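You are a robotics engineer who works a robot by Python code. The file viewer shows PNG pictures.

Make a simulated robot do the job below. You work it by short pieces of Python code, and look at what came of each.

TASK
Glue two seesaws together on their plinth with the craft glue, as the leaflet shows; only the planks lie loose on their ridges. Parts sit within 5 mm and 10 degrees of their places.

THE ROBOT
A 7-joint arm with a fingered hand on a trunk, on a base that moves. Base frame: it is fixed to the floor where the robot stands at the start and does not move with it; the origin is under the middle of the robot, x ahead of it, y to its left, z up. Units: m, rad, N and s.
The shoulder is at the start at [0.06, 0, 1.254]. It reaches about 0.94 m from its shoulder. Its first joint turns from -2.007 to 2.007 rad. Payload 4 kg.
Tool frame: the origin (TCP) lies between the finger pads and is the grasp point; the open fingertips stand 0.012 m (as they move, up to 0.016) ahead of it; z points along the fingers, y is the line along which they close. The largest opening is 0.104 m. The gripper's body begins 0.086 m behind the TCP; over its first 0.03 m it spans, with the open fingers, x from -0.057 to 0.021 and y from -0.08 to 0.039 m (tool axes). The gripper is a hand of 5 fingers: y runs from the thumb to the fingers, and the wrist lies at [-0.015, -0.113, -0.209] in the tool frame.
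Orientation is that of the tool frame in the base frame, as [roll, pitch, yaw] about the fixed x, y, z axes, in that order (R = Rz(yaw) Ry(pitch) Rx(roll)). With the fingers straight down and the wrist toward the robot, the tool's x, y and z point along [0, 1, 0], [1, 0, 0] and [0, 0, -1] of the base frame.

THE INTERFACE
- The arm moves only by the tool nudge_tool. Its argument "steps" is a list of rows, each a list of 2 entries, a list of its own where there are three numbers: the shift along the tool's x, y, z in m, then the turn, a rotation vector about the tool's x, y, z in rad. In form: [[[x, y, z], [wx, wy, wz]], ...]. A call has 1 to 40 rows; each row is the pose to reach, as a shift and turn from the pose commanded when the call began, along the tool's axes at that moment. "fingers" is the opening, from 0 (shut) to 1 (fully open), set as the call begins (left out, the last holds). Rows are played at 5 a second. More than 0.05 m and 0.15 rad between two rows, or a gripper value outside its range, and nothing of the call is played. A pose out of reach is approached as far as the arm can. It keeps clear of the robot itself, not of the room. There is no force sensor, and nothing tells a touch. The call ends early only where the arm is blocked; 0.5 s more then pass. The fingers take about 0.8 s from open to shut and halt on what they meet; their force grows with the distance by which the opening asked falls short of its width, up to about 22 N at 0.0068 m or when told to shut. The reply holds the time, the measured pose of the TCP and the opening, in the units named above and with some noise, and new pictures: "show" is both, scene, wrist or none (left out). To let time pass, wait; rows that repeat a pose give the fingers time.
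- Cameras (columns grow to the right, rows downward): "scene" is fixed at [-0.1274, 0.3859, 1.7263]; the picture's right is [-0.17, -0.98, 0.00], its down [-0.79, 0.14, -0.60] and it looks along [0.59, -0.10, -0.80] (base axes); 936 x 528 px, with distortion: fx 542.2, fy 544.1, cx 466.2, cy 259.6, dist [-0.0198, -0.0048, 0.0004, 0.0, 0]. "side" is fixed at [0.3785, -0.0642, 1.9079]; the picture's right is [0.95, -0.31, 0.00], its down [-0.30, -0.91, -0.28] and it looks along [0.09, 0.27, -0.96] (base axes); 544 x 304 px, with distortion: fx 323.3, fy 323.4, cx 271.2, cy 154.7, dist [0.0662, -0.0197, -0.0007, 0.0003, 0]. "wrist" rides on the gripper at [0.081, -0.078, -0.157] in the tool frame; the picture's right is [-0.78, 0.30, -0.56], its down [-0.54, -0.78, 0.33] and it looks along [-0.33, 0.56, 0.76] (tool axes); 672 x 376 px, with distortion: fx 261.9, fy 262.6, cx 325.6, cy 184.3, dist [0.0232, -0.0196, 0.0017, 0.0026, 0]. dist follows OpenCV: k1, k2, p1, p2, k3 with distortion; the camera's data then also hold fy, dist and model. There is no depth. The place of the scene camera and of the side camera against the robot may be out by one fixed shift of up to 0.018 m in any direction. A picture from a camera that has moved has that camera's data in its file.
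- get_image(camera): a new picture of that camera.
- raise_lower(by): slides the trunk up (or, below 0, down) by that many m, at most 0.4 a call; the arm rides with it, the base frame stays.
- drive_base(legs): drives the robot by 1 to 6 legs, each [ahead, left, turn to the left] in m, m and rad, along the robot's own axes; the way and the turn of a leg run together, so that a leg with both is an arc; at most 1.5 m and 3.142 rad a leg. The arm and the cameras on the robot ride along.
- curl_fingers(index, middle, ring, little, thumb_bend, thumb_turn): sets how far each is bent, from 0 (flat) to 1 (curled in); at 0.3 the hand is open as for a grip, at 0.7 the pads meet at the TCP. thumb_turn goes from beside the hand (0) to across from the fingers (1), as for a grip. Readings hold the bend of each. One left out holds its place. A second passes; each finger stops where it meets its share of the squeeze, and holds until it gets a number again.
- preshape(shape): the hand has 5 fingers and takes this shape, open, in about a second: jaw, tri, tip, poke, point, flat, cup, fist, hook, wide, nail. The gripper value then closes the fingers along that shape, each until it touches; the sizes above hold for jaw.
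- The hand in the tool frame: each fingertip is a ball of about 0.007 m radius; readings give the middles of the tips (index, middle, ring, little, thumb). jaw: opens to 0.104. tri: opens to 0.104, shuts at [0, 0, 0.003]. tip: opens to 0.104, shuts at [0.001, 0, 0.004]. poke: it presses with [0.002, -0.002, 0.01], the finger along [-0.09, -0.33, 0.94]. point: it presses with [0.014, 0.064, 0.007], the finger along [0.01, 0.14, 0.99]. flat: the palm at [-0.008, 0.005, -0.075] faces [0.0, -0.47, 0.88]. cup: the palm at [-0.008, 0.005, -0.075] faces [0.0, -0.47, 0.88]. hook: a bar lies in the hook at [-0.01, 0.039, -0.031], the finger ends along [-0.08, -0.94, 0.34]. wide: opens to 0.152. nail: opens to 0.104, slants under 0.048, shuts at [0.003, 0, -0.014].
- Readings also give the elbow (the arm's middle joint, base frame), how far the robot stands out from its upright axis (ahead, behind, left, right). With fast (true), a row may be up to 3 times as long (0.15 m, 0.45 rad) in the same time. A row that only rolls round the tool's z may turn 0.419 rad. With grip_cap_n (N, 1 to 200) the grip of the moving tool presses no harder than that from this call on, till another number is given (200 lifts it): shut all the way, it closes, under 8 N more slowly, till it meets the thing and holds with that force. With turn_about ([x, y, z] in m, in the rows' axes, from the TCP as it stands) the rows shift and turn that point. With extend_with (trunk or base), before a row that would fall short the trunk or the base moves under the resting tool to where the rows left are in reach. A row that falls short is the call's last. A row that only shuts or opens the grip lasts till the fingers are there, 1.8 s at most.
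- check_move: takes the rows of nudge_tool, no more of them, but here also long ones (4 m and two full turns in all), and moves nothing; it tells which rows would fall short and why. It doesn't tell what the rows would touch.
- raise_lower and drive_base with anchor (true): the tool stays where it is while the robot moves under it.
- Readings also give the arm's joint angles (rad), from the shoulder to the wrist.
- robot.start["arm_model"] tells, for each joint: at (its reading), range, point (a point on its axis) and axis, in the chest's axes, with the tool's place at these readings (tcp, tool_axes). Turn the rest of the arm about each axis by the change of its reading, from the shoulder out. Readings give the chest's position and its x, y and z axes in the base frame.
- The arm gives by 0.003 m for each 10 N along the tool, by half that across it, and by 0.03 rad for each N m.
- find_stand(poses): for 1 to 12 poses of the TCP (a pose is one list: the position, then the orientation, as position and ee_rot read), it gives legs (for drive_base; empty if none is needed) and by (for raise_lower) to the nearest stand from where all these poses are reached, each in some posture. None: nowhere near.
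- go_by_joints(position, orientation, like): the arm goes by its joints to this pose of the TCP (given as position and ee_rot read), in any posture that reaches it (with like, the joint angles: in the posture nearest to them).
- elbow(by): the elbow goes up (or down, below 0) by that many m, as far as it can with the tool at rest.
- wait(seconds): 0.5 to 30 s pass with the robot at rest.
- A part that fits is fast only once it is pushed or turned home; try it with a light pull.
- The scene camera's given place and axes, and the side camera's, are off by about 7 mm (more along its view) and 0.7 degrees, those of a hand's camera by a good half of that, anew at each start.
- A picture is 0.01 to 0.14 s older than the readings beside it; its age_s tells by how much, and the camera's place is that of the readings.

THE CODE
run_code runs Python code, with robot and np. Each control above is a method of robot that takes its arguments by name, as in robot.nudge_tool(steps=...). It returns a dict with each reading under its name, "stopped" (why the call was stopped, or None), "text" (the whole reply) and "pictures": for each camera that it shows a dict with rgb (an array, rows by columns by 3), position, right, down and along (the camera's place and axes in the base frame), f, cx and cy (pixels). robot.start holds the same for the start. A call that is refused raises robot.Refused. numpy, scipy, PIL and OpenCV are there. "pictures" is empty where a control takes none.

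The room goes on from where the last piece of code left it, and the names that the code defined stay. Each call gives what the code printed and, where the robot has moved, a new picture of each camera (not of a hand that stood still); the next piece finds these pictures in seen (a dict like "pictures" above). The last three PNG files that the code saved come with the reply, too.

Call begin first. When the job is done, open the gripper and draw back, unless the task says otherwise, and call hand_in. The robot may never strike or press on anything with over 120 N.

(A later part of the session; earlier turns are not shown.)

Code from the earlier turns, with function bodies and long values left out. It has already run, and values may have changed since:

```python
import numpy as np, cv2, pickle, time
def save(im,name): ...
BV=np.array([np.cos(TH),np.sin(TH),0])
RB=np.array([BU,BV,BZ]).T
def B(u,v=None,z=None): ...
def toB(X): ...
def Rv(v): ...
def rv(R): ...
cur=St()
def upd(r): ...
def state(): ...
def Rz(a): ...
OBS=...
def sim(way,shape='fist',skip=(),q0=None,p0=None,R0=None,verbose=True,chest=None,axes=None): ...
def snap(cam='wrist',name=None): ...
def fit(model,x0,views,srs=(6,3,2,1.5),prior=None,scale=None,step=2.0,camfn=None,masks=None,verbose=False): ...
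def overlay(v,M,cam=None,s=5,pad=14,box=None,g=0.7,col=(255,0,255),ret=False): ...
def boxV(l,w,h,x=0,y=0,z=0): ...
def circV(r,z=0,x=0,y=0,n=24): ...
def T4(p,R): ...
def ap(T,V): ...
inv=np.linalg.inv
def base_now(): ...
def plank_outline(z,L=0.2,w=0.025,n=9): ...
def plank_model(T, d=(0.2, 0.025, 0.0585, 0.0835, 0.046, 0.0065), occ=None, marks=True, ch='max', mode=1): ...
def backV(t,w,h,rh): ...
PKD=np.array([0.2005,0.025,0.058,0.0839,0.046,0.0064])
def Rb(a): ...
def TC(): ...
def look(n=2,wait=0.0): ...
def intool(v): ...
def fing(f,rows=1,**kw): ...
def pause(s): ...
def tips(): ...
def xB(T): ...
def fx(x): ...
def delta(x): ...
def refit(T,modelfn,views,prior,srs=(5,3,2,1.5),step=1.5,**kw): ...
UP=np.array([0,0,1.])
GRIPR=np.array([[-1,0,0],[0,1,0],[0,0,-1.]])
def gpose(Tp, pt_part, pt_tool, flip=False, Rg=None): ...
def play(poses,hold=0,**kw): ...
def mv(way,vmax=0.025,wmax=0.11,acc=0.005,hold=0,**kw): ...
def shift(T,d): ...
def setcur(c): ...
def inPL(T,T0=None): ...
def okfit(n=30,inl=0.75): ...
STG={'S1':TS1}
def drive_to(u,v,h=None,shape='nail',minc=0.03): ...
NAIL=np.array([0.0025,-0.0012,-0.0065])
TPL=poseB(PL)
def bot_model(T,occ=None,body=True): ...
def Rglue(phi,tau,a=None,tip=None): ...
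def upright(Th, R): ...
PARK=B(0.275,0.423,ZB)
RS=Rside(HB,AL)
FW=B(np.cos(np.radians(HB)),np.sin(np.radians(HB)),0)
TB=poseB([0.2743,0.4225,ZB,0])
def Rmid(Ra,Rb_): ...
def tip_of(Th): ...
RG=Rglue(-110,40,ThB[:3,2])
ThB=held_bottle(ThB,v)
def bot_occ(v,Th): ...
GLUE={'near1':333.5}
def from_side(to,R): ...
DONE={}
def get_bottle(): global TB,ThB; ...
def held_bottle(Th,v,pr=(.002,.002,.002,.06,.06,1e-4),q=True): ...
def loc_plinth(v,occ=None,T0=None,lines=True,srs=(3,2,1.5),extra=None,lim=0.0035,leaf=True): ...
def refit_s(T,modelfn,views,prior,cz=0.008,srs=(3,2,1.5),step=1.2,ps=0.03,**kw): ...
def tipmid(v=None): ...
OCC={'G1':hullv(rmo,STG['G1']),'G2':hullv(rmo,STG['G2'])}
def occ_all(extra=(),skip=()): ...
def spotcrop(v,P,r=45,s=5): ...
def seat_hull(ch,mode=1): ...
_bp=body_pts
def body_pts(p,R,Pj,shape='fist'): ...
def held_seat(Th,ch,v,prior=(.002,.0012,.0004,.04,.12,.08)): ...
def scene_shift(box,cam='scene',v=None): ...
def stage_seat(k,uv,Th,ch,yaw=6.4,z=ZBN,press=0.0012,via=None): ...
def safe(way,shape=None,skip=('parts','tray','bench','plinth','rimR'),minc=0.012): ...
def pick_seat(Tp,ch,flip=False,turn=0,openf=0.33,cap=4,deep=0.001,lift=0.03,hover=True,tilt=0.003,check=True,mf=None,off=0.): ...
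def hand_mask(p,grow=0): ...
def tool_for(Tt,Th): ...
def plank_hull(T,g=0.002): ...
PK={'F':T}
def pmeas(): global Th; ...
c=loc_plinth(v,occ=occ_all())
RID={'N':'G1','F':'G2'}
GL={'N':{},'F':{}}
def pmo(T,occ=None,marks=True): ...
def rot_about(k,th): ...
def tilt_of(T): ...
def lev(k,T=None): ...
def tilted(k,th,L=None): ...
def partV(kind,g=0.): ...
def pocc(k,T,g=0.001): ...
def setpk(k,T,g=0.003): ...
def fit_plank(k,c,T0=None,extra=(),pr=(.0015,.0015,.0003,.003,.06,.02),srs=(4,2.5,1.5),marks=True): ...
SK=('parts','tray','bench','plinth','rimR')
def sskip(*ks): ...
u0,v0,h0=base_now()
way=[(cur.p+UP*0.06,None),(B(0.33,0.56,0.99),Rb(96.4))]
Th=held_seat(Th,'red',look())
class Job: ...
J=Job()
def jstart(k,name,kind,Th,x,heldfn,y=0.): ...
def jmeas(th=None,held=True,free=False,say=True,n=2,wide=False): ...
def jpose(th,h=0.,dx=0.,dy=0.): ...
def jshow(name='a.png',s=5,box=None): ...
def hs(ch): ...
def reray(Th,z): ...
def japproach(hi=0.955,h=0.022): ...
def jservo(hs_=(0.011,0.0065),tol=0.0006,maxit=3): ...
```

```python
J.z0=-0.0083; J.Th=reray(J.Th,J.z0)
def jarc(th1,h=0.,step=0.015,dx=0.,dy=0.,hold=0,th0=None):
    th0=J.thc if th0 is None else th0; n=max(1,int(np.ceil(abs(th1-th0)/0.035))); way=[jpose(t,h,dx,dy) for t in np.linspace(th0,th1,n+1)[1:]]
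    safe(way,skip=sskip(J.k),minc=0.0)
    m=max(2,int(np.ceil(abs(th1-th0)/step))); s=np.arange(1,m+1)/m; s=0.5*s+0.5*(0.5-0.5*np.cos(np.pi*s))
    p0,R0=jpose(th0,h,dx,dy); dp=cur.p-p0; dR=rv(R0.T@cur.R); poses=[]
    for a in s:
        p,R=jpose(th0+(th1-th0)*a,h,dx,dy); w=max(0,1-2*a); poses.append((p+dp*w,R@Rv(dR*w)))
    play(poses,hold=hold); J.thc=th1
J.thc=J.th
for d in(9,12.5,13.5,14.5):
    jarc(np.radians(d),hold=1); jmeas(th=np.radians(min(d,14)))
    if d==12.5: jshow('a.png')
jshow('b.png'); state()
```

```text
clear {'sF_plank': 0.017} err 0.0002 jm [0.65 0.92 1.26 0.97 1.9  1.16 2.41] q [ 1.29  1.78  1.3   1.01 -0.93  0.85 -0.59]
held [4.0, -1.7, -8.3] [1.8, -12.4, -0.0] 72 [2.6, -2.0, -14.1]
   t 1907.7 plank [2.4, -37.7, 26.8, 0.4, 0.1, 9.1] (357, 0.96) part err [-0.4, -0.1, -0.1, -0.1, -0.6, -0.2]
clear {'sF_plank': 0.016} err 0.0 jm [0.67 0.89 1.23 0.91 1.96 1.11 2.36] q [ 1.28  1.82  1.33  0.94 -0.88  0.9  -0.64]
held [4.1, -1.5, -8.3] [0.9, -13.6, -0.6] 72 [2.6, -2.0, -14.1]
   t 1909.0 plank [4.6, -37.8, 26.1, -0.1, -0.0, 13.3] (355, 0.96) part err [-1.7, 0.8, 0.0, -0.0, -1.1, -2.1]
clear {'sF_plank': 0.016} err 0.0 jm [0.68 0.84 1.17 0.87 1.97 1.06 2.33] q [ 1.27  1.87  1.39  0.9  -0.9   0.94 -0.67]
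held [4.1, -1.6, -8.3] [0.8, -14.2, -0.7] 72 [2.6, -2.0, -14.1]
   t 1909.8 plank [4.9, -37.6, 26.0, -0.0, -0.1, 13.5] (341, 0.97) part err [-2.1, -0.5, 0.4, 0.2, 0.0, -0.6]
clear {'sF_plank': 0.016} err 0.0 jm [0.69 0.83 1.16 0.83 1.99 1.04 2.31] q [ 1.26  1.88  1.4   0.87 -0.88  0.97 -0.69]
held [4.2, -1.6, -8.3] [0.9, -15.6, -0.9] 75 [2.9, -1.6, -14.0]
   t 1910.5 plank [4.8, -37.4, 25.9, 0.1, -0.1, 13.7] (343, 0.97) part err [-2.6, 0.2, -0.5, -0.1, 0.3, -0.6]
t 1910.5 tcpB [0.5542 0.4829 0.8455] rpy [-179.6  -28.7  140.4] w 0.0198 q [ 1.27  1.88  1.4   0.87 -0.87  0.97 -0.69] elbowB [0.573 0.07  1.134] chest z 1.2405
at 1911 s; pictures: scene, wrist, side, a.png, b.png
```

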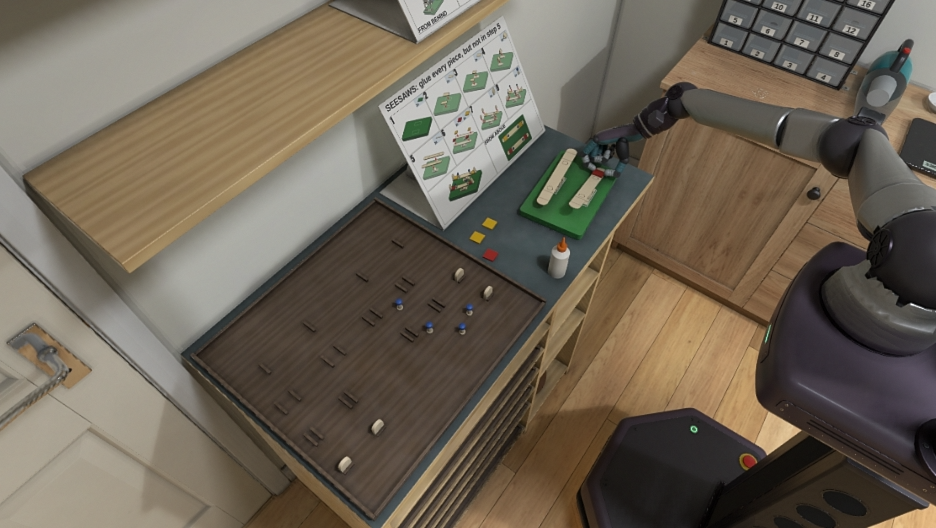

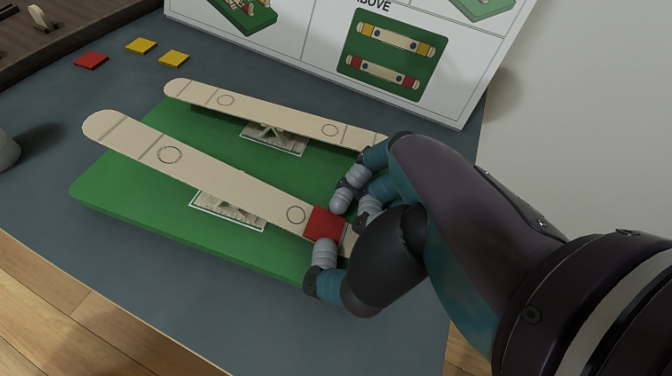

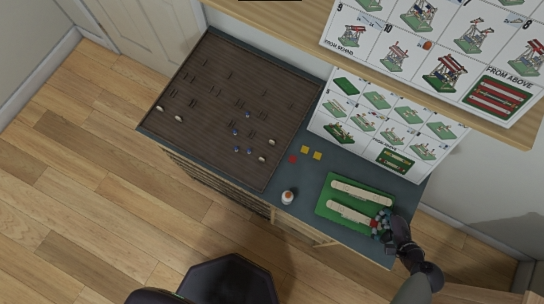

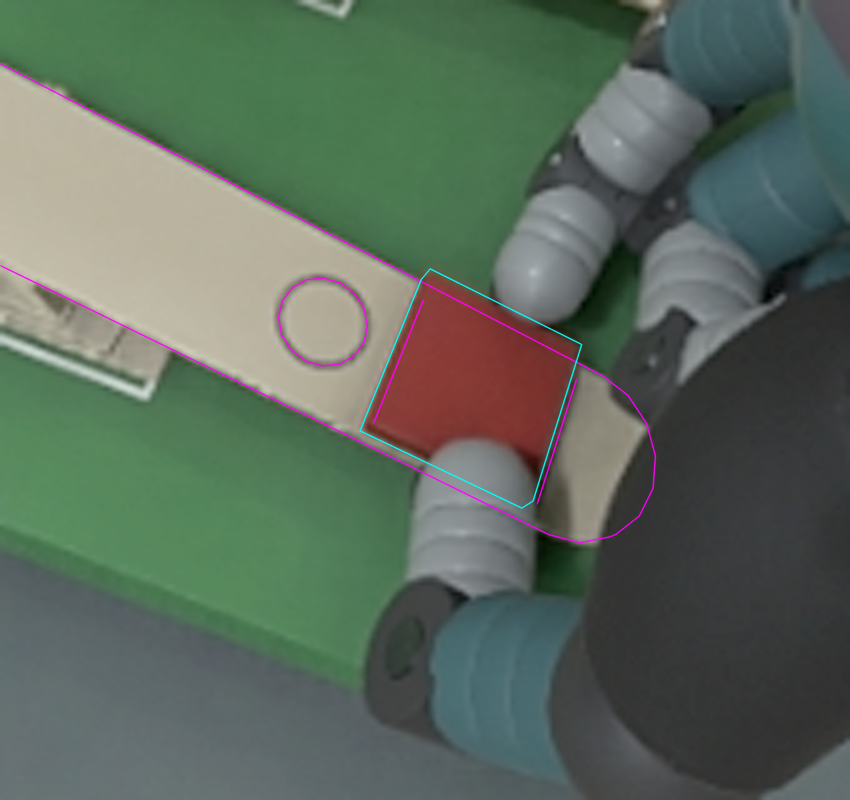

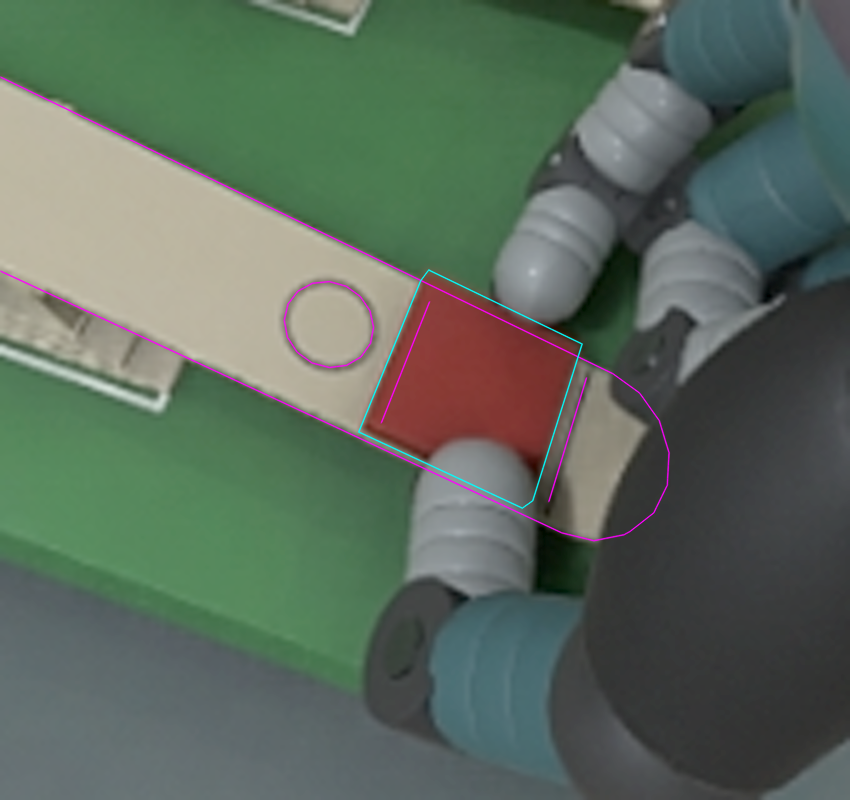

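```python
for d in(11.5,7,2,-4):
    jarc(np.radians(d),hold=1); 
    try: jmeas(th=J.th,wide=True); assert J.n[0]>250
    except AssertionError: jmeas(th=np.radians(max(d,0)),wide=True)
jshow('a.png',s=3,box=(40,40,400,310))
```

```text
clear {'sF_plank': 0.016} err 0.0002 jm [0.68 0.83 1.16 0.83 1.97 1.03 2.31] q [ 1.27  1.86  1.39  0.9  -0.89  0.95 -0.67]
held [4.2, -1.5, -8.3] [0.6, -14.8, -1.0] 75 [2.9, -1.6, -14.0]
   t 1911.8 plank [3.8, -38.6, 26.2, 0.1, -0.1, 13.0] (341, 0.95) part err [-2.7, 0.5, 0.8, 0.2, -0.5, -0.6]
clear {'sF_plank': 0.017} err 0.0002 jm [0.65 0.86 1.2  0.91 1.91 1.1  2.34] q [ 1.31  1.82  1.34  1.01 -0.95  0.85 -0.63]
held [4.1, -1.3, -8.3] [-0.9, -15.3, -1.4] 75 [2.9, -1.6, -14.0]
   t 1913.3 plank [4.3, -38.6, 26.0, 0.1, 0.1, 13.3] (369, 0.95) part err [-3.5, 1.4, 6.8, 0.1, -1.7, -6.8]
clear {'sF_plank': 0.021} err 0.0 jm [0.62 0.89 1.22 1.   1.87 1.19 2.37] q [ 1.34  1.78  1.31  1.1  -1.    0.76 -0.6 ]
held [4.2, -1.3, -8.3] [-1.0, -15.4, -1.4] 76 [2.9, -1.6, -14.0]
   t 1914.9 plank [4.4, -38.4, 26.1, 0.1, 0.1, 13.3] (373, 0.95) part err [-4.5, 0.7, 14.1, 0.2, -0.3, -11.4]
clear {'sF_plank': 0.025} err 0.0 jm [0.6  0.94 1.28 1.1  1.79 1.28 2.43] q [ 1.35  1.72  1.25  1.2  -1.07  0.66 -0.51]
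held [4.1, -1.4, -8.3] [-0.5, -14.4, -0.9] 76 [2.9, -1.6, -14.0]
   t 1916.5 plank [4.4, -38.5, 26.1, 0.2, 0.1, 13.4] (391, 0.96) part err [-6.4, 0.9, 19.6, 0.6, 0.4, -16.2]
at 1917 s; pictures: scene, wrist, side, a.png
```

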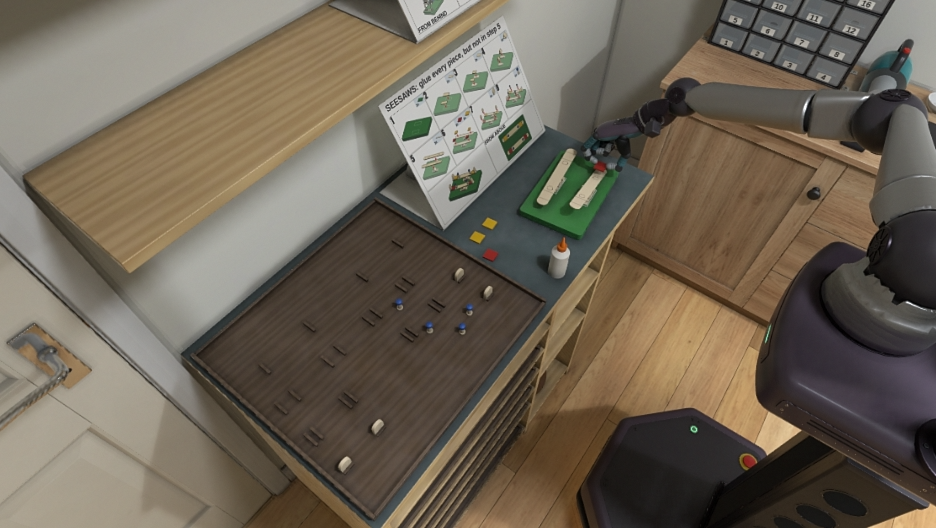

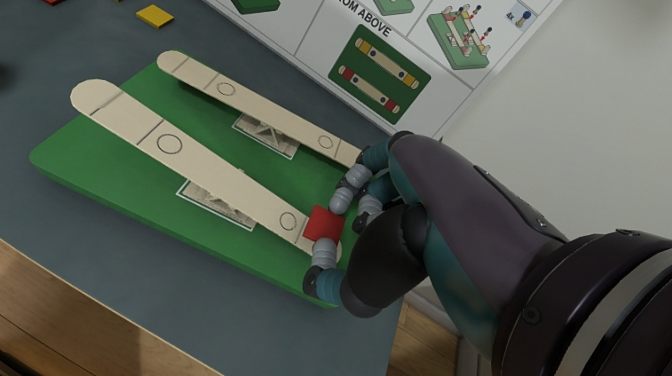

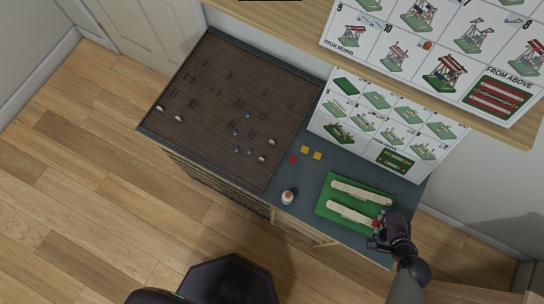

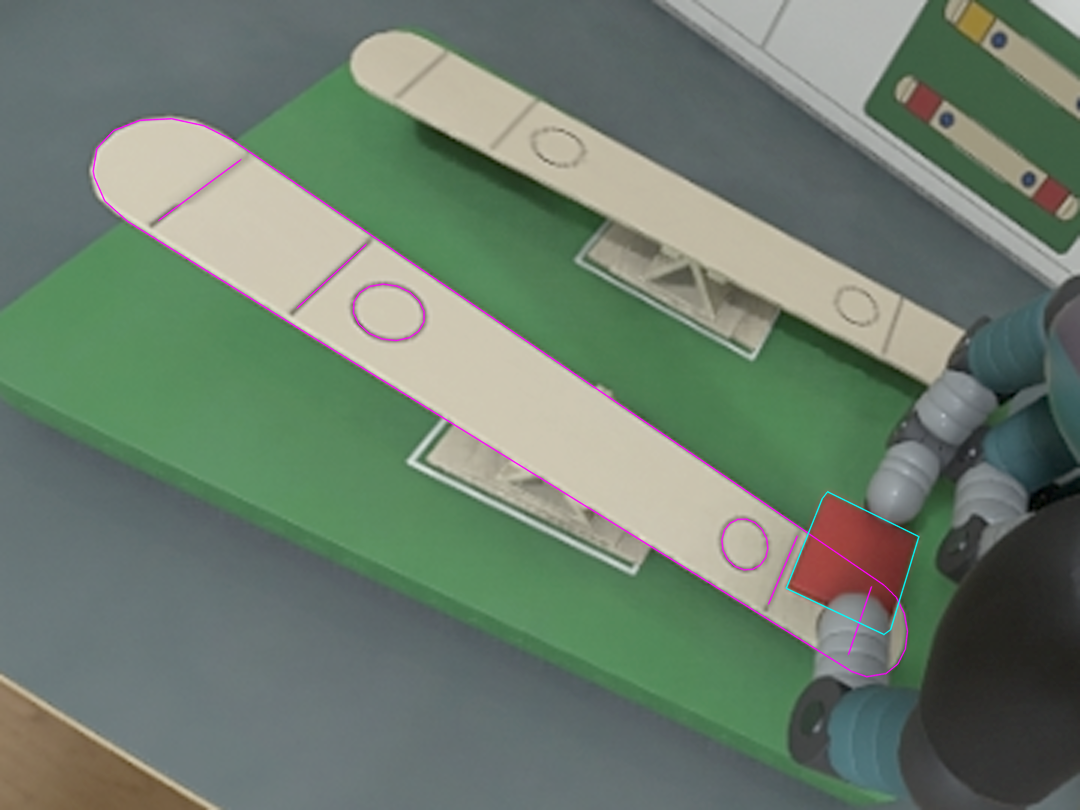

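```python
Th=J.Th
def leave(hi=0.955):
    a=-cur.R[:,2]; p1=cur.p+a*((hi-cur.p[2])/a[2]); return [(p1,None)]
v=stage_seat('R2',(0.276,0.556),Th,'red',via=leave()+[(B(0.40,0.55,0.96),Rb(96.4)),(B(0.29,0.556,0.95),Rb(96.4))])
Th,v=pick_seat(STG['R2'],'red',off=-0.0015,deep=0.0015,cap=2,hover=False)
for k in range(3):
    mv([(cur.p+UP*0.03+BV*0.01,None),(cur.p,None)]); Th=held_seat(Th,'red',look(),prior=(.002,.0012,.0001,.04,.12,.08))
v=stage_seat('R2',(0.276,0.556),reray(Th,-0.009),'red')
sv=snap('scene'); print('plinth',scene_shift((520,195,560,235),v=sv))
```

```text
clear {'leaflet': 0.077, 'bottle': 0.024, 'sF_plank': 0.046, 'sN_plank': 0.045} err 0.0002 jm [0.57 1.02 1.25 1.05 0.61 1.23 1.67] q [ 0.66  1.47  0.79  1.45 -2.25  0.39  1.33]
held [ 4.1 -1.6 -8.3] [ -0.2 -14.2  -0.9] 76 0.06 0.99 s -0.016 mid [  2.9  -1.6 -14. ]
down [-0.3  0.   1.2] [[3.4, 16.2, -13.3], [2.4, -19.3, -14.8]]
staged [0.277, 0.5565, 0.8235, 7.9, 0.0, 0.1] 83 1.0 1929.2
clear {'bottle': 0.032, 'sF_plank': 0.061, 'sN_plank': 0.067} err 0.0001 jm [1.27 1.25 1.73 1.18 0.66 1.6  1.75] q [ 0.69  1.46  0.83  1.47 -2.2   0.41  1.25]
hover [0.2772, 0.5565, 0.8235, 8.4, 0.0, 0.1] 77 0.15
low [ 0.7 -0.5 -7.6] 0.0346
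down [-0.4  0.7  0.1] [[1.8, 24.3, -13.9], [1.8, -25.3, -14.3]]
w 0.0227 0.0195 [[2.1, 15.2, -12.7], [2.2, -21.0, -15.8]]
held [  2.   -3.2 -10.3] [-0.8 -8.4  0.5] 53 0.05 0.98 s -0.027 mid [  2.2  -2.9 -14.2]
held [  2.2  -3.4 -10.3] [ -1.2 -10.9   0.1] 53 0.05 0.98 s -0.024 mid [  2.2  -2.9 -14.2]
held [  2.1  -3.5 -10.3] [ -1.7 -11.6  -0.3] 52 0.07 0.98 s -0.022 mid [  2.2  -2.9 -14.2]
held [  2.2  -3.4 -10.3] [ -2.1 -12.3  -0.4] 52 0.06 1.0 s -0.023 mid [  2.2  -2.9 -14.2]
clear {'leaflet': 0.076, 'bottle': 0.024, 'sF_plank': 0.06, 'sN_plank': 0.063} err 0.0002 jm [1.27 1.22 1.73 1.11 0.62 1.58 1.71] q [ 0.68  1.49  0.83  1.45 -2.24  0.42  1.3 ]
held [ 1.6 -2.6 -9. ] [ -2.4 -13.   -0.3] 52 0.06 1.0 s -0.020 mid [  2.2  -2.9 -14.2]
down [-0.5  0.1  0.2] [[2.1, 15.2, -12.7], [2.2, -21.0, -15.8]]
staged [0.2789, 0.5572, 0.8235, 6.8, 0.0, 0.0] 77 1.0 1947.4
plinth None
at 1947 s; pictures: scene, wrist, side
```

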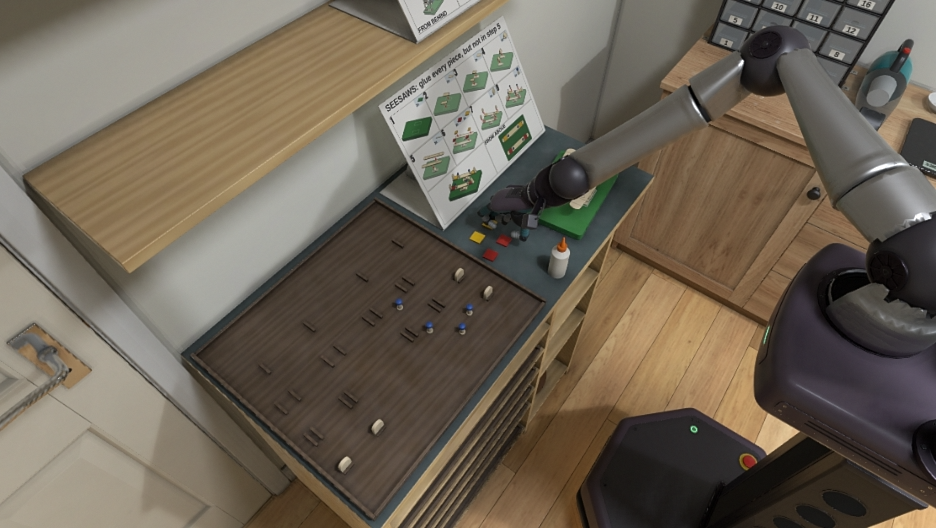

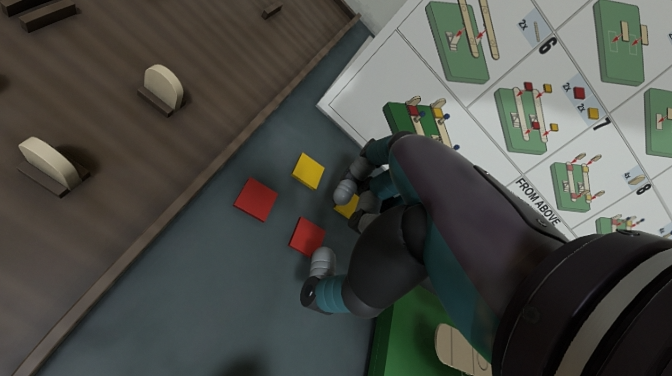

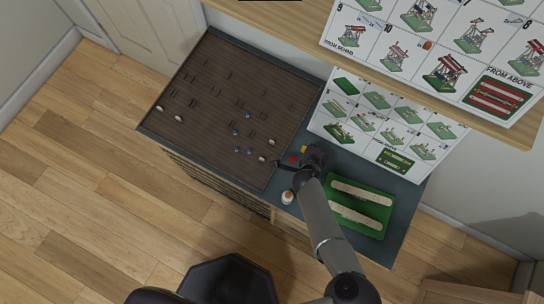

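```python
_bp2=body_pts
def body_pts(p,R,Pj,shape='fist'):
    if shape!='bot': return _bp2(p,R,Pj,shape)
    S_=_bp(p,R,Pj,'none')
    H=[(0.006,0.024,0.003,.009),(-0.011,0.024,0.003,.009),(0.004,0.034,-0.02,.01),(-0.011,0.034,-0.02,.01),(0,0.035,-0.05,.016),(-0.028,0.017,-0.04,.009),(-0.028,-0.002,-0.04,.009),(-0.045,0.02,-0.046,.01),(-0.045,0.025,-0.07,.014),(0,-0.024,0.003,.009),(0,-0.036,-0.014,.011),(0,-0.036,-0.035,.013),(0,-0.036,-0.06,.018)]
    H+=[(*ap(ThB,[[0,0,z]])[0],r) for z,r in((0.012,0.02),(0.035,0.0185),(0.06,0.0185),(0.083,0.0105),(0.095,0.005))]
    H=np.array(H); return np.vstack([S_,np.c_[toB(p+H[:,:3]@R.T),H[:,3]]])
MID=B(0.40,0.47,1.025); ZSAFE=0.935
def flip_to(spot,phi=-110,tau=38):
    global RG
    RG=Rglue(phi,tau,ThB[:3,2]); pg=np.r_[spot[:2],ZSAFE]-RG@tip_of(ThB)
    way=[(cur.p+UP*0.07,None),(MID,Rmid(RS,RG)),(pg+UP*0.01,RG)]
    safe(way,'bot',skip=('parts','bottle'),minc=0.012); mv(way,wmax=0.14,vmax=0.03)
def park_bottle():
    global ThB,TB
    Rp=upright(ThB,RS); pp=PARK-Rp@ThB[:3,3]; zt=ap(T4(cur.p,cur.R),[tip_of(ThB)])[0][2]
    way=[(cur.p+UP*max(0.005,ZSAFE+0.01-zt),None),(MID,Rmid(RS,cur.R)),(pp+UP*0.09,Rp),(pp+UP*0.025,Rp,0.012)]
    safe(way,'bot',skip=('parts','bottle'),minc=0.004)
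    mv(way,wmax=0.14,vmax=0.03); v=look(); ThB=held_bottle(ThB,v); okfit(50,0.6)
    Rp=upright(ThB,RS); pp=PARK-Rp@ThB[:3,3]
    mv([(pp+UP*0.005,Rp,0.008),(pp-UP*0.001,Rp,0.004)],hold=1); v=look(); held_bottle(ThB,v)
    fing(0.58); mv([(cur.p-FW*0.055+UP*0.01,None,0.015)]); v=look()
    TB=refit(T4(PARK,RB),bot_model,[v],[.003,.003,.001,.03,.03,1e-4],srs=(5,3,2),step=1.2); print('parked',fx(xB(TB)),fit.n,round(fit.inl,2),'t',cur.t); okfit(60,0.6)
    return v
def gmeas(k,x,y=0.,say=True):
    global ThB
    v=look(); ThB=held_bottle(ThB,v); bo=bot_occ(v,ThB); c=loc_plinth(v,occ=occ_all(bo)); setcur(c); nl=(fit.n,loc_plinth.nl)
    try: T=fit_plank(k,c,PK[k],extra=bo,pr=(.0005,.0005,.0004,.002,.01,.004),srs=(3,2,1.5),marks=False); n=(fit.n,round(fit.inl,2))
    except Exception as e: T=PK[k]; n=None
    tp=ap(c['T'],[tip_of(ThB)]); e0=(ap(inv(PK[k]),tp)[0]-[x,y,0])*1000; e1=(ap(inv(T),tp)[0]-[x,y,0])*1000
    if say: print('   t %.1f tip err'%cur.t,np.round(e0,1),'by plank',np.round(e1,1),n,nl,'plank',inPL(T))
    gmeas.T=T; gmeas.e=e1/1000; gmeas.e0=e0/1000; return c
def gto(k,x,h,vm,y=0.,T=None): mv([(ap(PK[k] if T is None else T,[[x,y,h]])[0]-RG@tip_of(ThB),RG,vm)])
def gover(k,x,y=0.):
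    spot=ap(PK[k],[[x,y,0]])[0]; tp=cur.p+cur.R@tip_of(ThB); o=RG@tip_of(ThB); top=ap(PK[k],[[x,y,0.034]])[0]
    way=[(np.r_[tp[:2],max(ZSAFE,tp[2])+0.001]-o,RG),(np.r_[top[:2],ZSAFE]-o,RG),(top-o,RG,0.015)]
    safe(way+[(ap(PK[k],[[x,y,0.004]])[0]-o,RG)],'bot',skip=('parts','bottle'),minc=0.003); mv(way,vmax=0.03); gover.c=gmeas(k,x,y); return gover.c
def gdab(k,x,y=0.,lo=0.0021):
    gto(k,x,0.013,0.012,y); gmeas(k,x,y); gto(k,x,0.006,0.006,y); gmeas(k,x,y)
    dz=np.clip(gmeas.e0[2]-gmeas.e[2],-0.0012,0.0012)*0.7
    for i in range(4):
        gto(k,x,lo+dz,0.004,y); pause(0.5); gdab.c=gmeas(k,x,y)
        if gmeas.e0[2]-dz<0.0027: break
    t=cur.t; gto(k,x,0.034,0.012,y); c=gmeas(k,x,y,say=False); P=ap(PK[k],[[x,y,0]])[0]
    im=np.hstack([spotcrop(cc,P,40,5) for cc in(gover.c,gdab.c,c)]); return im,t
way=[(cur.p+UP*0.11,None)]; safe(way,minc=0.004); mv(way)
get_bottle(); state()
flip_to(ap(PK['N'],[[0.0707,0,0]])[0]); c=gover('N',0.0707); state()
save(overlay(c,pmo(PK['N'],marks=False)+pmo(PK['F'],marks=False),s=3),'a.png')
```

```text
clear {'bottle': 0.05, 'sF_plank': 0.075} err 0.0 jm [1.26 1.33 1.72 1.05 0.75 1.59 1.75] q [ 0.7   1.15  0.85  1.6  -1.8   0.4   1.07]
clear {'bench': 0.043, 'plinth': 0.066, 'bottle': 0.041} err 0.0001 jm [0.56 0.84 1.43 0.31 1.07 0.32 1.93] q [ 1.03  1.86  0.49  2.07 -0.58 -1.68  0.51]
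bottle at [0.2751, 0.4246, 0.8194]
t 1965.1 tcpB [0.2793 0.4207 0.9061] rpy [179.6 -72.   63.5] w 0.0296 q [ 0.99  1.83  0.66  2.07 -0.46 -1.61  0.42] elbowB [0.53  0.156 1.148] chest z 1.2369
clear {'bench': 0.055, 'tray': 0.078, 'rimR': 0.078, 'sN_plank': 0.069} err 0.0 jm [0.93 0.92 1.78 0.4  2.44 0.39 1.47] q [ 0.5   1.01 -0.09  1.78 -0.35 -0.88 -1.53]
clear {'bench': 0.042, 'plinth': 0.021, 'sF_plank': 0.02, 'sN_plank': 0.012} err 0.0 jm [1.45 1.33 2.47 0.87 2.5  1.02 1.43] q [ 0.5   1.26 -0.09  1.64 -0.31 -0.98 -1.57]
   t 1974.4 tip err [-0.9  2.1 34.7] by plank [-1.6  1.7 35.2] (301, 0.99) (133, 57) plank [4.9, -38.1, 26.0, 0.2, -0.1, 13.8]
t 1974.4 tcpB [0.5722 0.5215 0.9376] rpy [-121.2   66.5 -128.7] w 0.03 q [ 0.51  1.18 -0.09  1.68 -0.33 -0.95 -1.56] elbowB [0.409 0.253 1.371] chest z 1.2383
at 1974 s; pictures: scene, wrist, side, a.png
```

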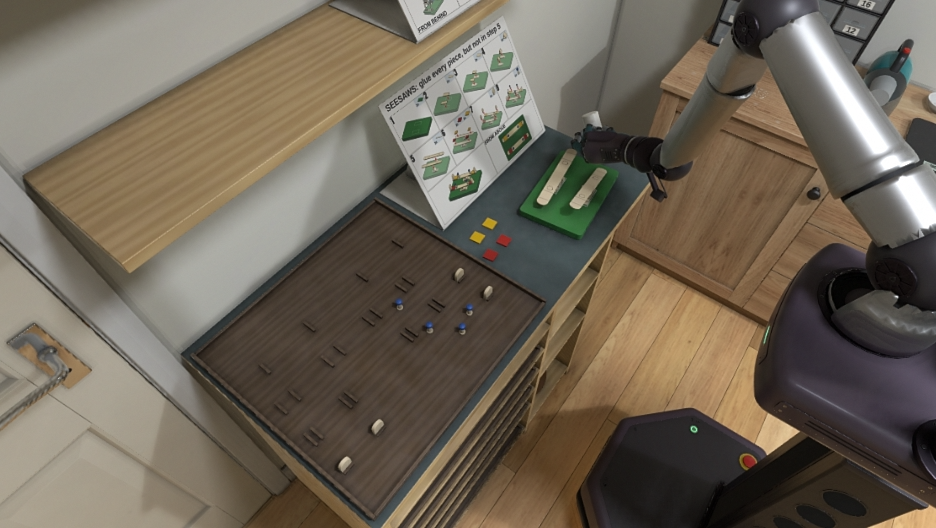

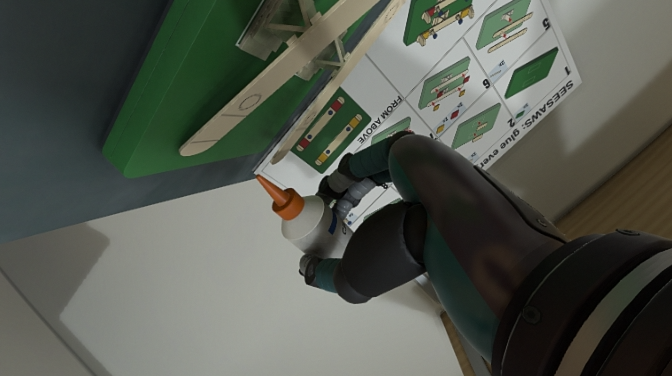

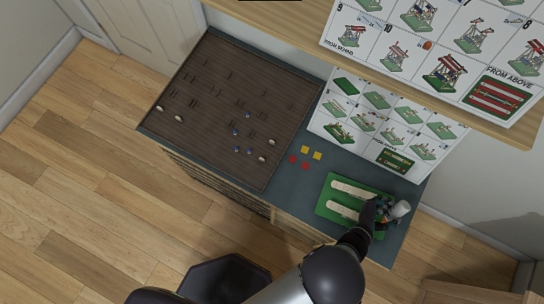

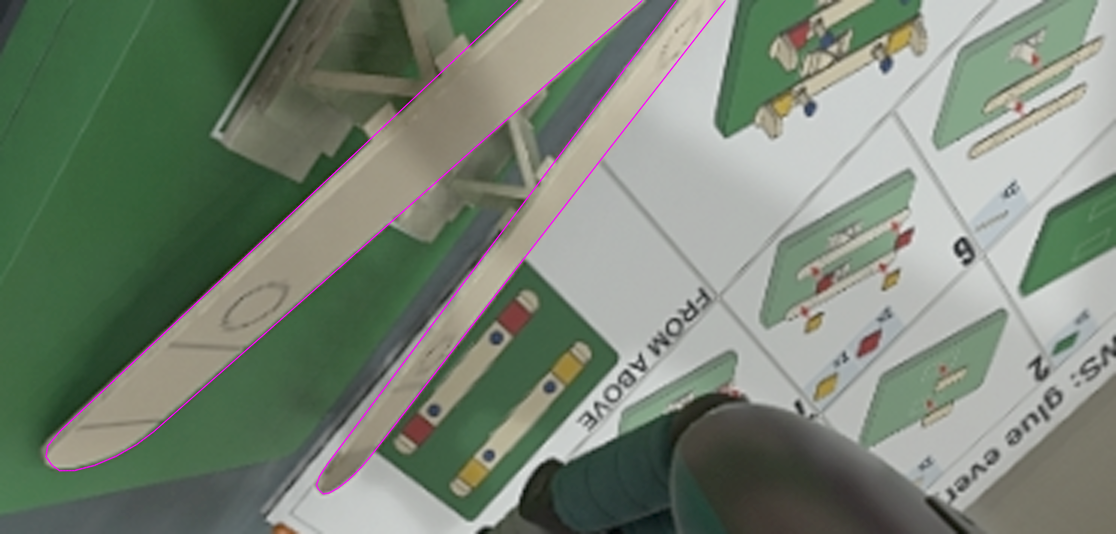

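```python
PK['N']=PK['N']@delta(0.5*np.r_[(inv(PK['N'])@gmeas.T)[:3,3],rv((inv(PK['N'])@gmeas.T)[:3,:3])])
im1,t1=gdab('N',0.0707); GLUE['R2']=t1
gover('F',-0.0707); im2,t2=gdab('F',-0.0707); GLUE['Y1']=t2
save(np.vstack([im1,im2]),'a.png')
```

```text
t 1975.7 tip err [-0.1 -0.3 11.8] by plank [-0.5 -0.3 11.9] (364, 0.98) (129, 40) plank [5.1, -38.2, 26.1, 0.1, -0.2, 13.8]
   t 1976.5 tip err [0.9 0.5 5.9] by plank [0.6 0.6 6.2] (378, 0.98) (135, 44) plank [4.9, -38.3, 25.9, 0.1, -0.2, 13.8]
   t 1977.7 tip err [-1.6 -0.2  1.5] by plank [-1.7 -0.4  1.8] (349, 0.97) (142, 27) plank [4.7, -38.1, 26.0, 0.2, -0.2, 13.8]
clear {'bench': 0.058, 'plinth': 0.038, 'sF_plank': 0.012, 'sN_plank': 0.045} err 0.0002 jm [1.46 1.35 2.46 0.86 2.5  1.07 1.26] q [ 0.16  1.21 -0.03  1.68  0.12 -0.94 -1.74]
   t 1983.5 tip err [ 0.1 -1.9 35.8] by plank [-0.2 -2.5 35.9] (286, 0.99) (76, 41) plank [2.4, 38.1, 26.1, 2.9, -0.1, 0.0]
   t 1984.6 tip err [-0.3  0.9 12.8] by plank [-0.6  0.4 12.9] (255, 0.99) (92, 40) plank [2.4, 37.9, 26.0, 2.8, -0.2, -0.0]
   t 1985.5 tip err [0.4 0.  6. ] by plank [ 0.1 -0.3  6.2] (234, 0.99) (94, 36) plank [2.5, 37.9, 26.0, 2.9, -0.1, 0.0]
   t 1986.7 tip err [ 0.3 -0.2  1.9] by plank [-0.1 -0.4  1.9] (221, 1.0) (109, 34) plank [2.5, 37.8, 26.2, 2.9, -0.1, 0.0]
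at 1988 s; pictures: scene, wrist, side, a.png
```

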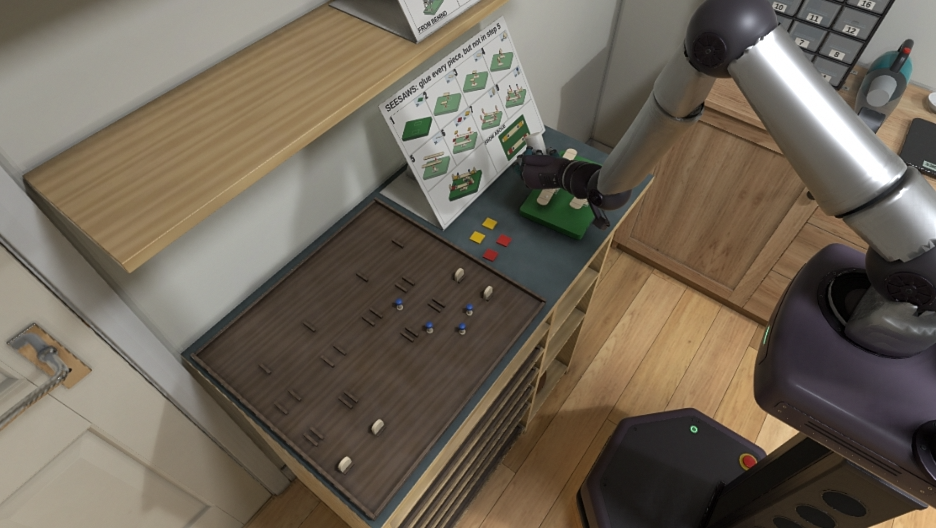

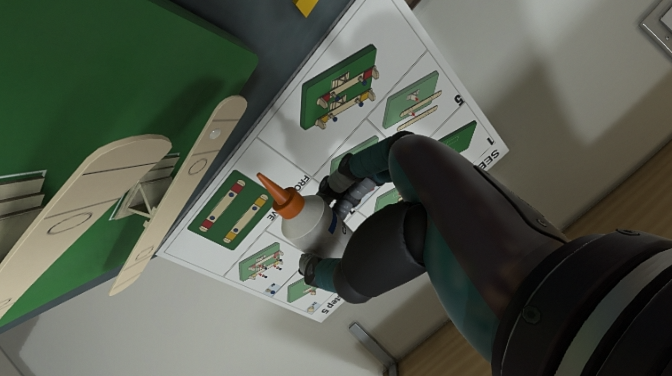

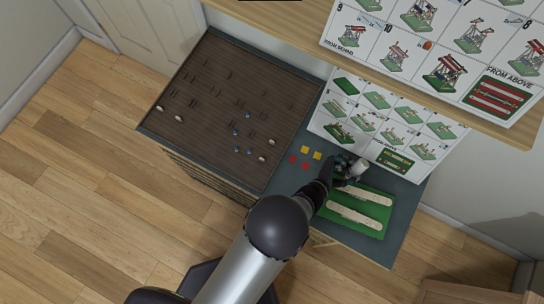

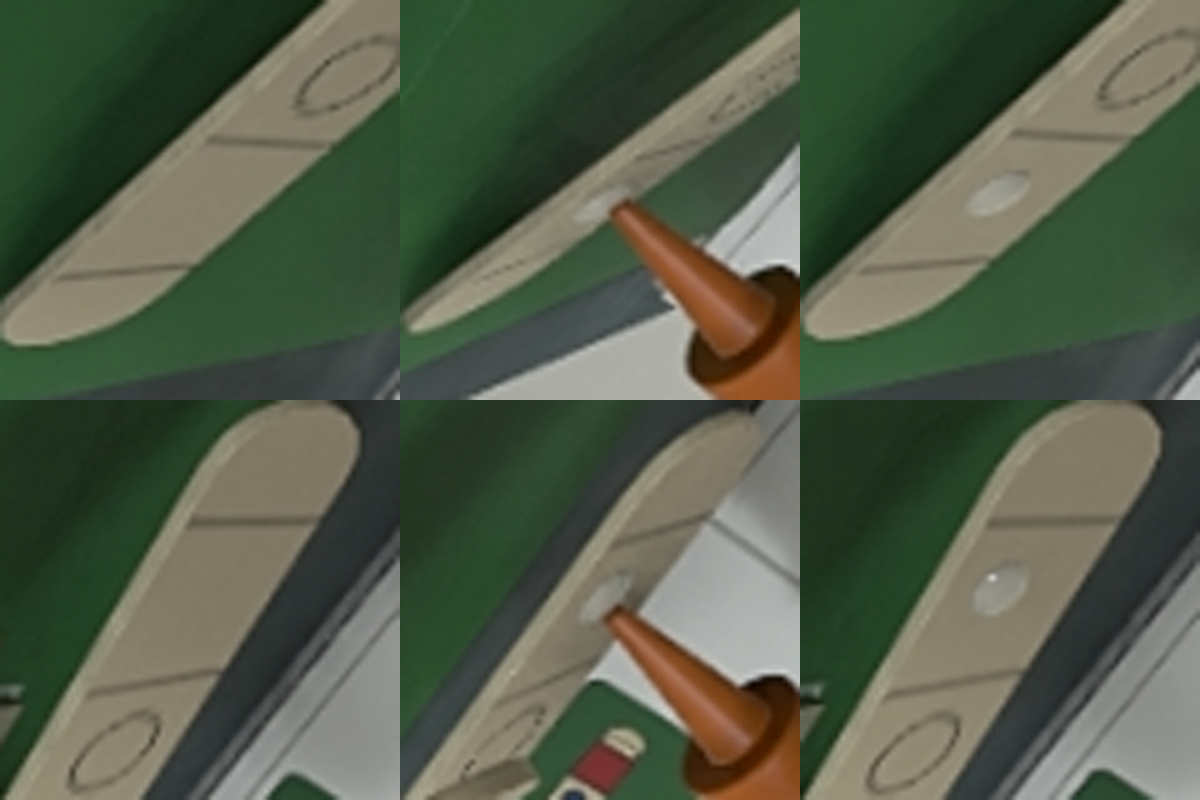

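```python
def get_seat(name,ch,pitch=12,cap=3,hover=True):
    mf=seat_hull(ch); Rg=Rv([0,np.radians(pitch),0])@GRIPR; pose=lambda T:gpose(T,[-0.0005,0,-0.004],NAIL,False,Rg); Tp=STG[name]
    p,R=pose(Tp); way=([(np.r_[p[:2],0.93],R)] if hover else [])+[(p+UP*0.022,R,0.015)]; safe(way,'pn',minc=0.006)
    mv(way,fingers=0.33,vmax=0.03); v=look()
    Tp=refit_s(Tp,mf,[v],[.004,.004,.0002,.002,.002,.1],cz=-0.002,srs=(4,3,2,1.5)); okfit(); print('hover',fx(xB(Tp)),fit.n,round(fit.med,2)); p,R=pose(Tp)
    mv([(p+UP*0.007,R,0.007)]); v=look(); Tp=refit_s(Tp,mf,[v],[.002,.002,.0002,.002,.002,.02],cz=-0.002); okfit(25); p,R=pose(Tp)
    mv([(p-UP*0.0015,R,0.004)],hold=1); print('down',np.round(cur.dev*1000,1))
    fing(0,grip_cap_n=cap); w0=cur.w
    mv([(cur.p+UP*0.008,None,0.005),(cur.p+UP*0.03,None,0.01)]); v=look(); print('w',w0,cur.w,tips())
    Th=inv(T4(p,R))@Tp; Th[2,3]=-0.0088
    Th=held_seat(Th,ch,v,prior=(.002,.002,.0001,.04,.12,.08)); okfit(40); return Th
park_bottle()
from_side(B(0.29,0.555,0.96),Rb(96.4)); upd(robot.preshape(shape='nail'))
Th=get_seat('R2','red'); print(cur.t)
```

```text
clear {'bench': 0.015, 'tray': 0.06, 'plinth': 0.061, 'rimR': 0.059, 'sF_plank': 0.064, 'sN_plank': 0.059} err 0.0 jm [0.95 0.87 1.81 0.42 2.44 0.39 1.26] q [ 0.97  1.84  0.65  2.04 -0.43 -1.6   0.41]
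parked [0.2753, 0.424, 0.8204, 0.0, -0.7, -0.1] 193 0.93 t 2002.0
clear {'bench': 0.062, 'bottle': 0.042} err 0.0001 jm [0.52 0.91 1.34 0.31 1.05 0.34 2.02] q [ 0.79  1.21  0.97  1.61 -1.81  0.5   0.98]
clear {'leaflet': 0.079, 'bottle': 0.038, 'sF_plank': 0.049, 'sN_plank': 0.046} err 0.0002 jm [1.12 1.2  1.61 1.08 1.03 1.62 2.07] q [ 0.77  1.51  0.85  1.41 -1.83  0.23  0.94]
hover [0.2771, 0.5564, 0.8235, 6.6, 0.0, 0.0] 76 0.02
down [-1.2 -0.7  2.3]
w 0.0211 0.0201 [[3.2, 15.8, -14.1], [2.8, -20.5, -15.3]]
held [ 1.8 -1.6 -9. ] [ -0.2 -13.8   0.7] 53 0.06 1.0 s -0.007 mid [  3.   -2.3 -14.7]
2018.1
at 2018 s; pictures: scene, wrist, side
```

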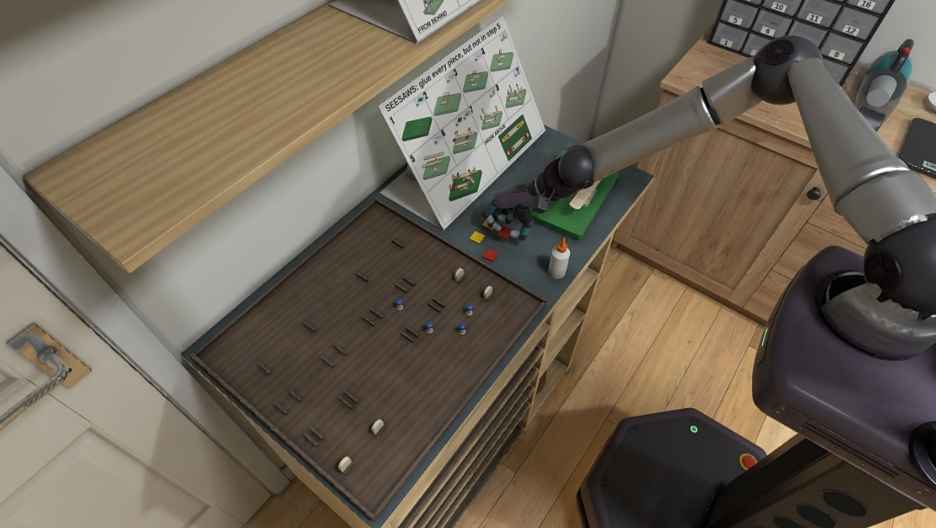

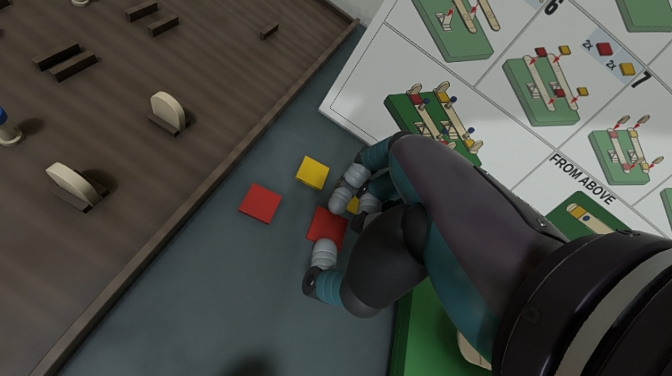

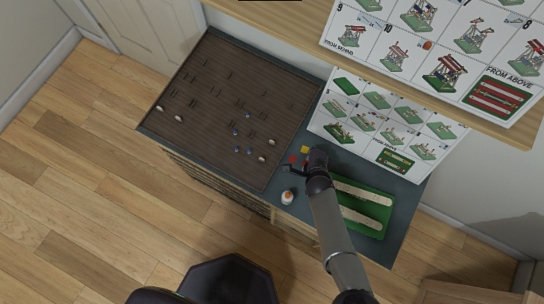

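```python
jstart('N','R2','seat',Th,0.0707,hs('red'))
japproach(); jservo()
p,R=jpose(J.th,-0.0008); mv([(p,R,0.003)],hold=1); t0=cur.t; jmeas(); jshow('a.png')
pause(4); jmeas(); thstop=J.th; J.thc=J.th
```

```text
clear {'bottle': 0.05, 'sF_plank': 0.027} err 0.0001 jm [0.62 0.87 1.1  0.92 1.15 0.95 2.14] q [ 1.31  1.83  1.42  0.95 -0.92  0.95 -0.61]
held [2.2, -1.5, -8.9] [-1.3, -18.3, 0.8] 54 [3.0, -2.3, -14.7]
   t 2025.4 plank [4.5, -38.5, 26.3, 0.2, 0.0, 13.3] (354, 0.97) part err [0.4, 1.7, 20.5, 0.2, -1.1, -4.2]
held [2.2, -1.5, -9.0] [-1.9, -19.1, 0.4] 52 [3.0, -2.3, -14.7]
   t 2026.6 plank [4.3, -38.6, 26.1, 0.1, -0.1, 13.3] (347, 0.96) part err [-0.5, 0.6, 11.1, -0.1, -0.7, -0.7]
held [2.2, -1.4, -9.0] [-2.5, -19.6, 0.3] 51 [3.0, -2.3, -14.7]
   t 2027.3 plank [4.5, -38.7, 26.1, 0.1, -0.0, 13.3] (352, 0.96) part err [0.2, 0.0, 5.9, -0.2, -0.6, -0.5]
held [2.1, -1.5, -9.0] [-2.4, -20.4, 0.0] 51 [3.3, -1.8, -14.6]
   t 2028.2 plank [4.3, -38.6, 26.1, 0.1, -0.0, 13.4] (347, 0.97) part err [0.6, -0.1, -0.7, -0.3, 0.1, -0.7]
held [2.1, -1.4, -9.0] [-2.6, -20.1, -0.2] 51 [3.3, -1.8, -14.6]
   t 2032.2 plank [4.3, -38.5, 26.3, 0.1, -0.0, 13.5] (348, 0.96) part err [0.7, -0.5, -0.9, -0.5, -0.1, -0.5]
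at 2032 s; pictures: scene, wrist, side, a.png
```

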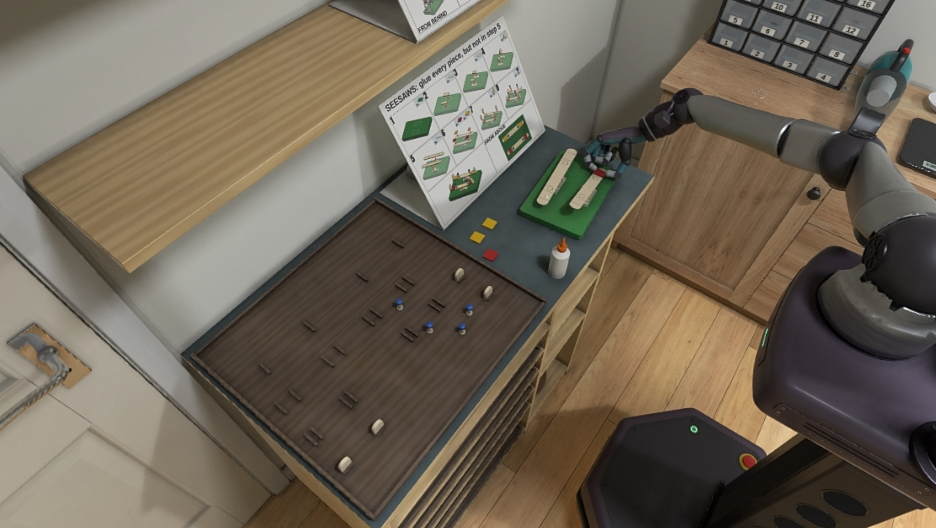

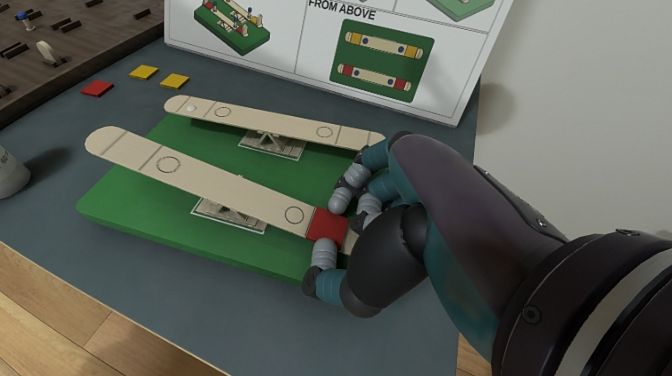

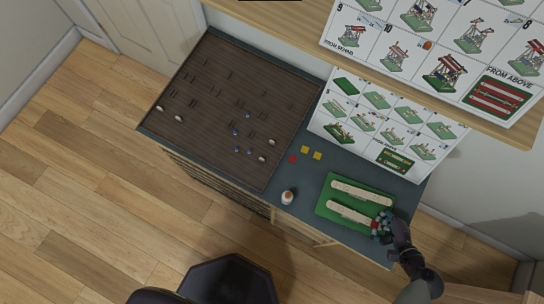

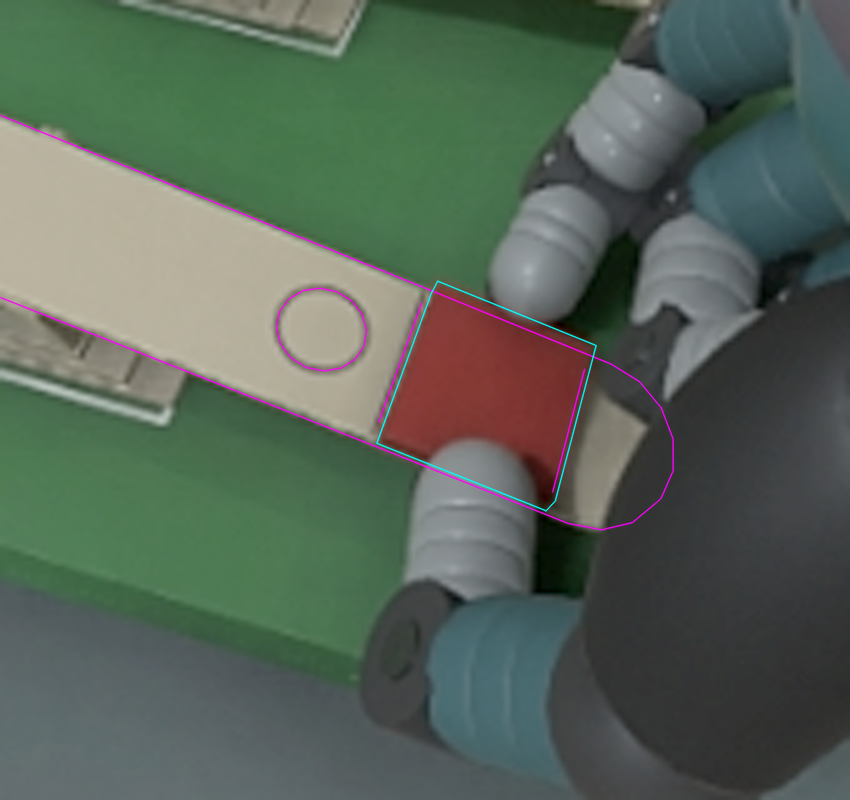

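```python
n=PK['N'][:3,2]
mv([(cur.p-n*0.0009,None,0.003)],hold=1); pause(3); jmeas(); thstop=J.th
mv([(cur.p+n*0.0015,None,0.002),(cur.p+n*0.0055,None,0.002)],hold=2); jmeas(th=thstop-0.025,wide=True); jshow('a.png')
```

```text
held [2.2, -1.3, -9.0] [-2.7, -20.5, -0.5] 53 [2.8, -1.9, -14.5]
   t 2035.7 plank [4.7, -38.5, 26.7, 0.2, 0.4, 13.6] (351, 0.95) part err [0.9, -0.3, -1.6, -0.9, -0.6, -1.0]
held [2.4, -1.5, -9.0] [-2.8, -23.2, -0.2] 52 [2.8, -1.9, -14.5]
   t 2036.8 plank [4.3, -39.1, 26.2, 0.0, -0.1, 10.2] (336, 0.96) part err [0.9, -0.7, 0.2, -0.5, -0.3, -0.4]
at 2037 s; pictures: scene, wrist, side, a.png
```

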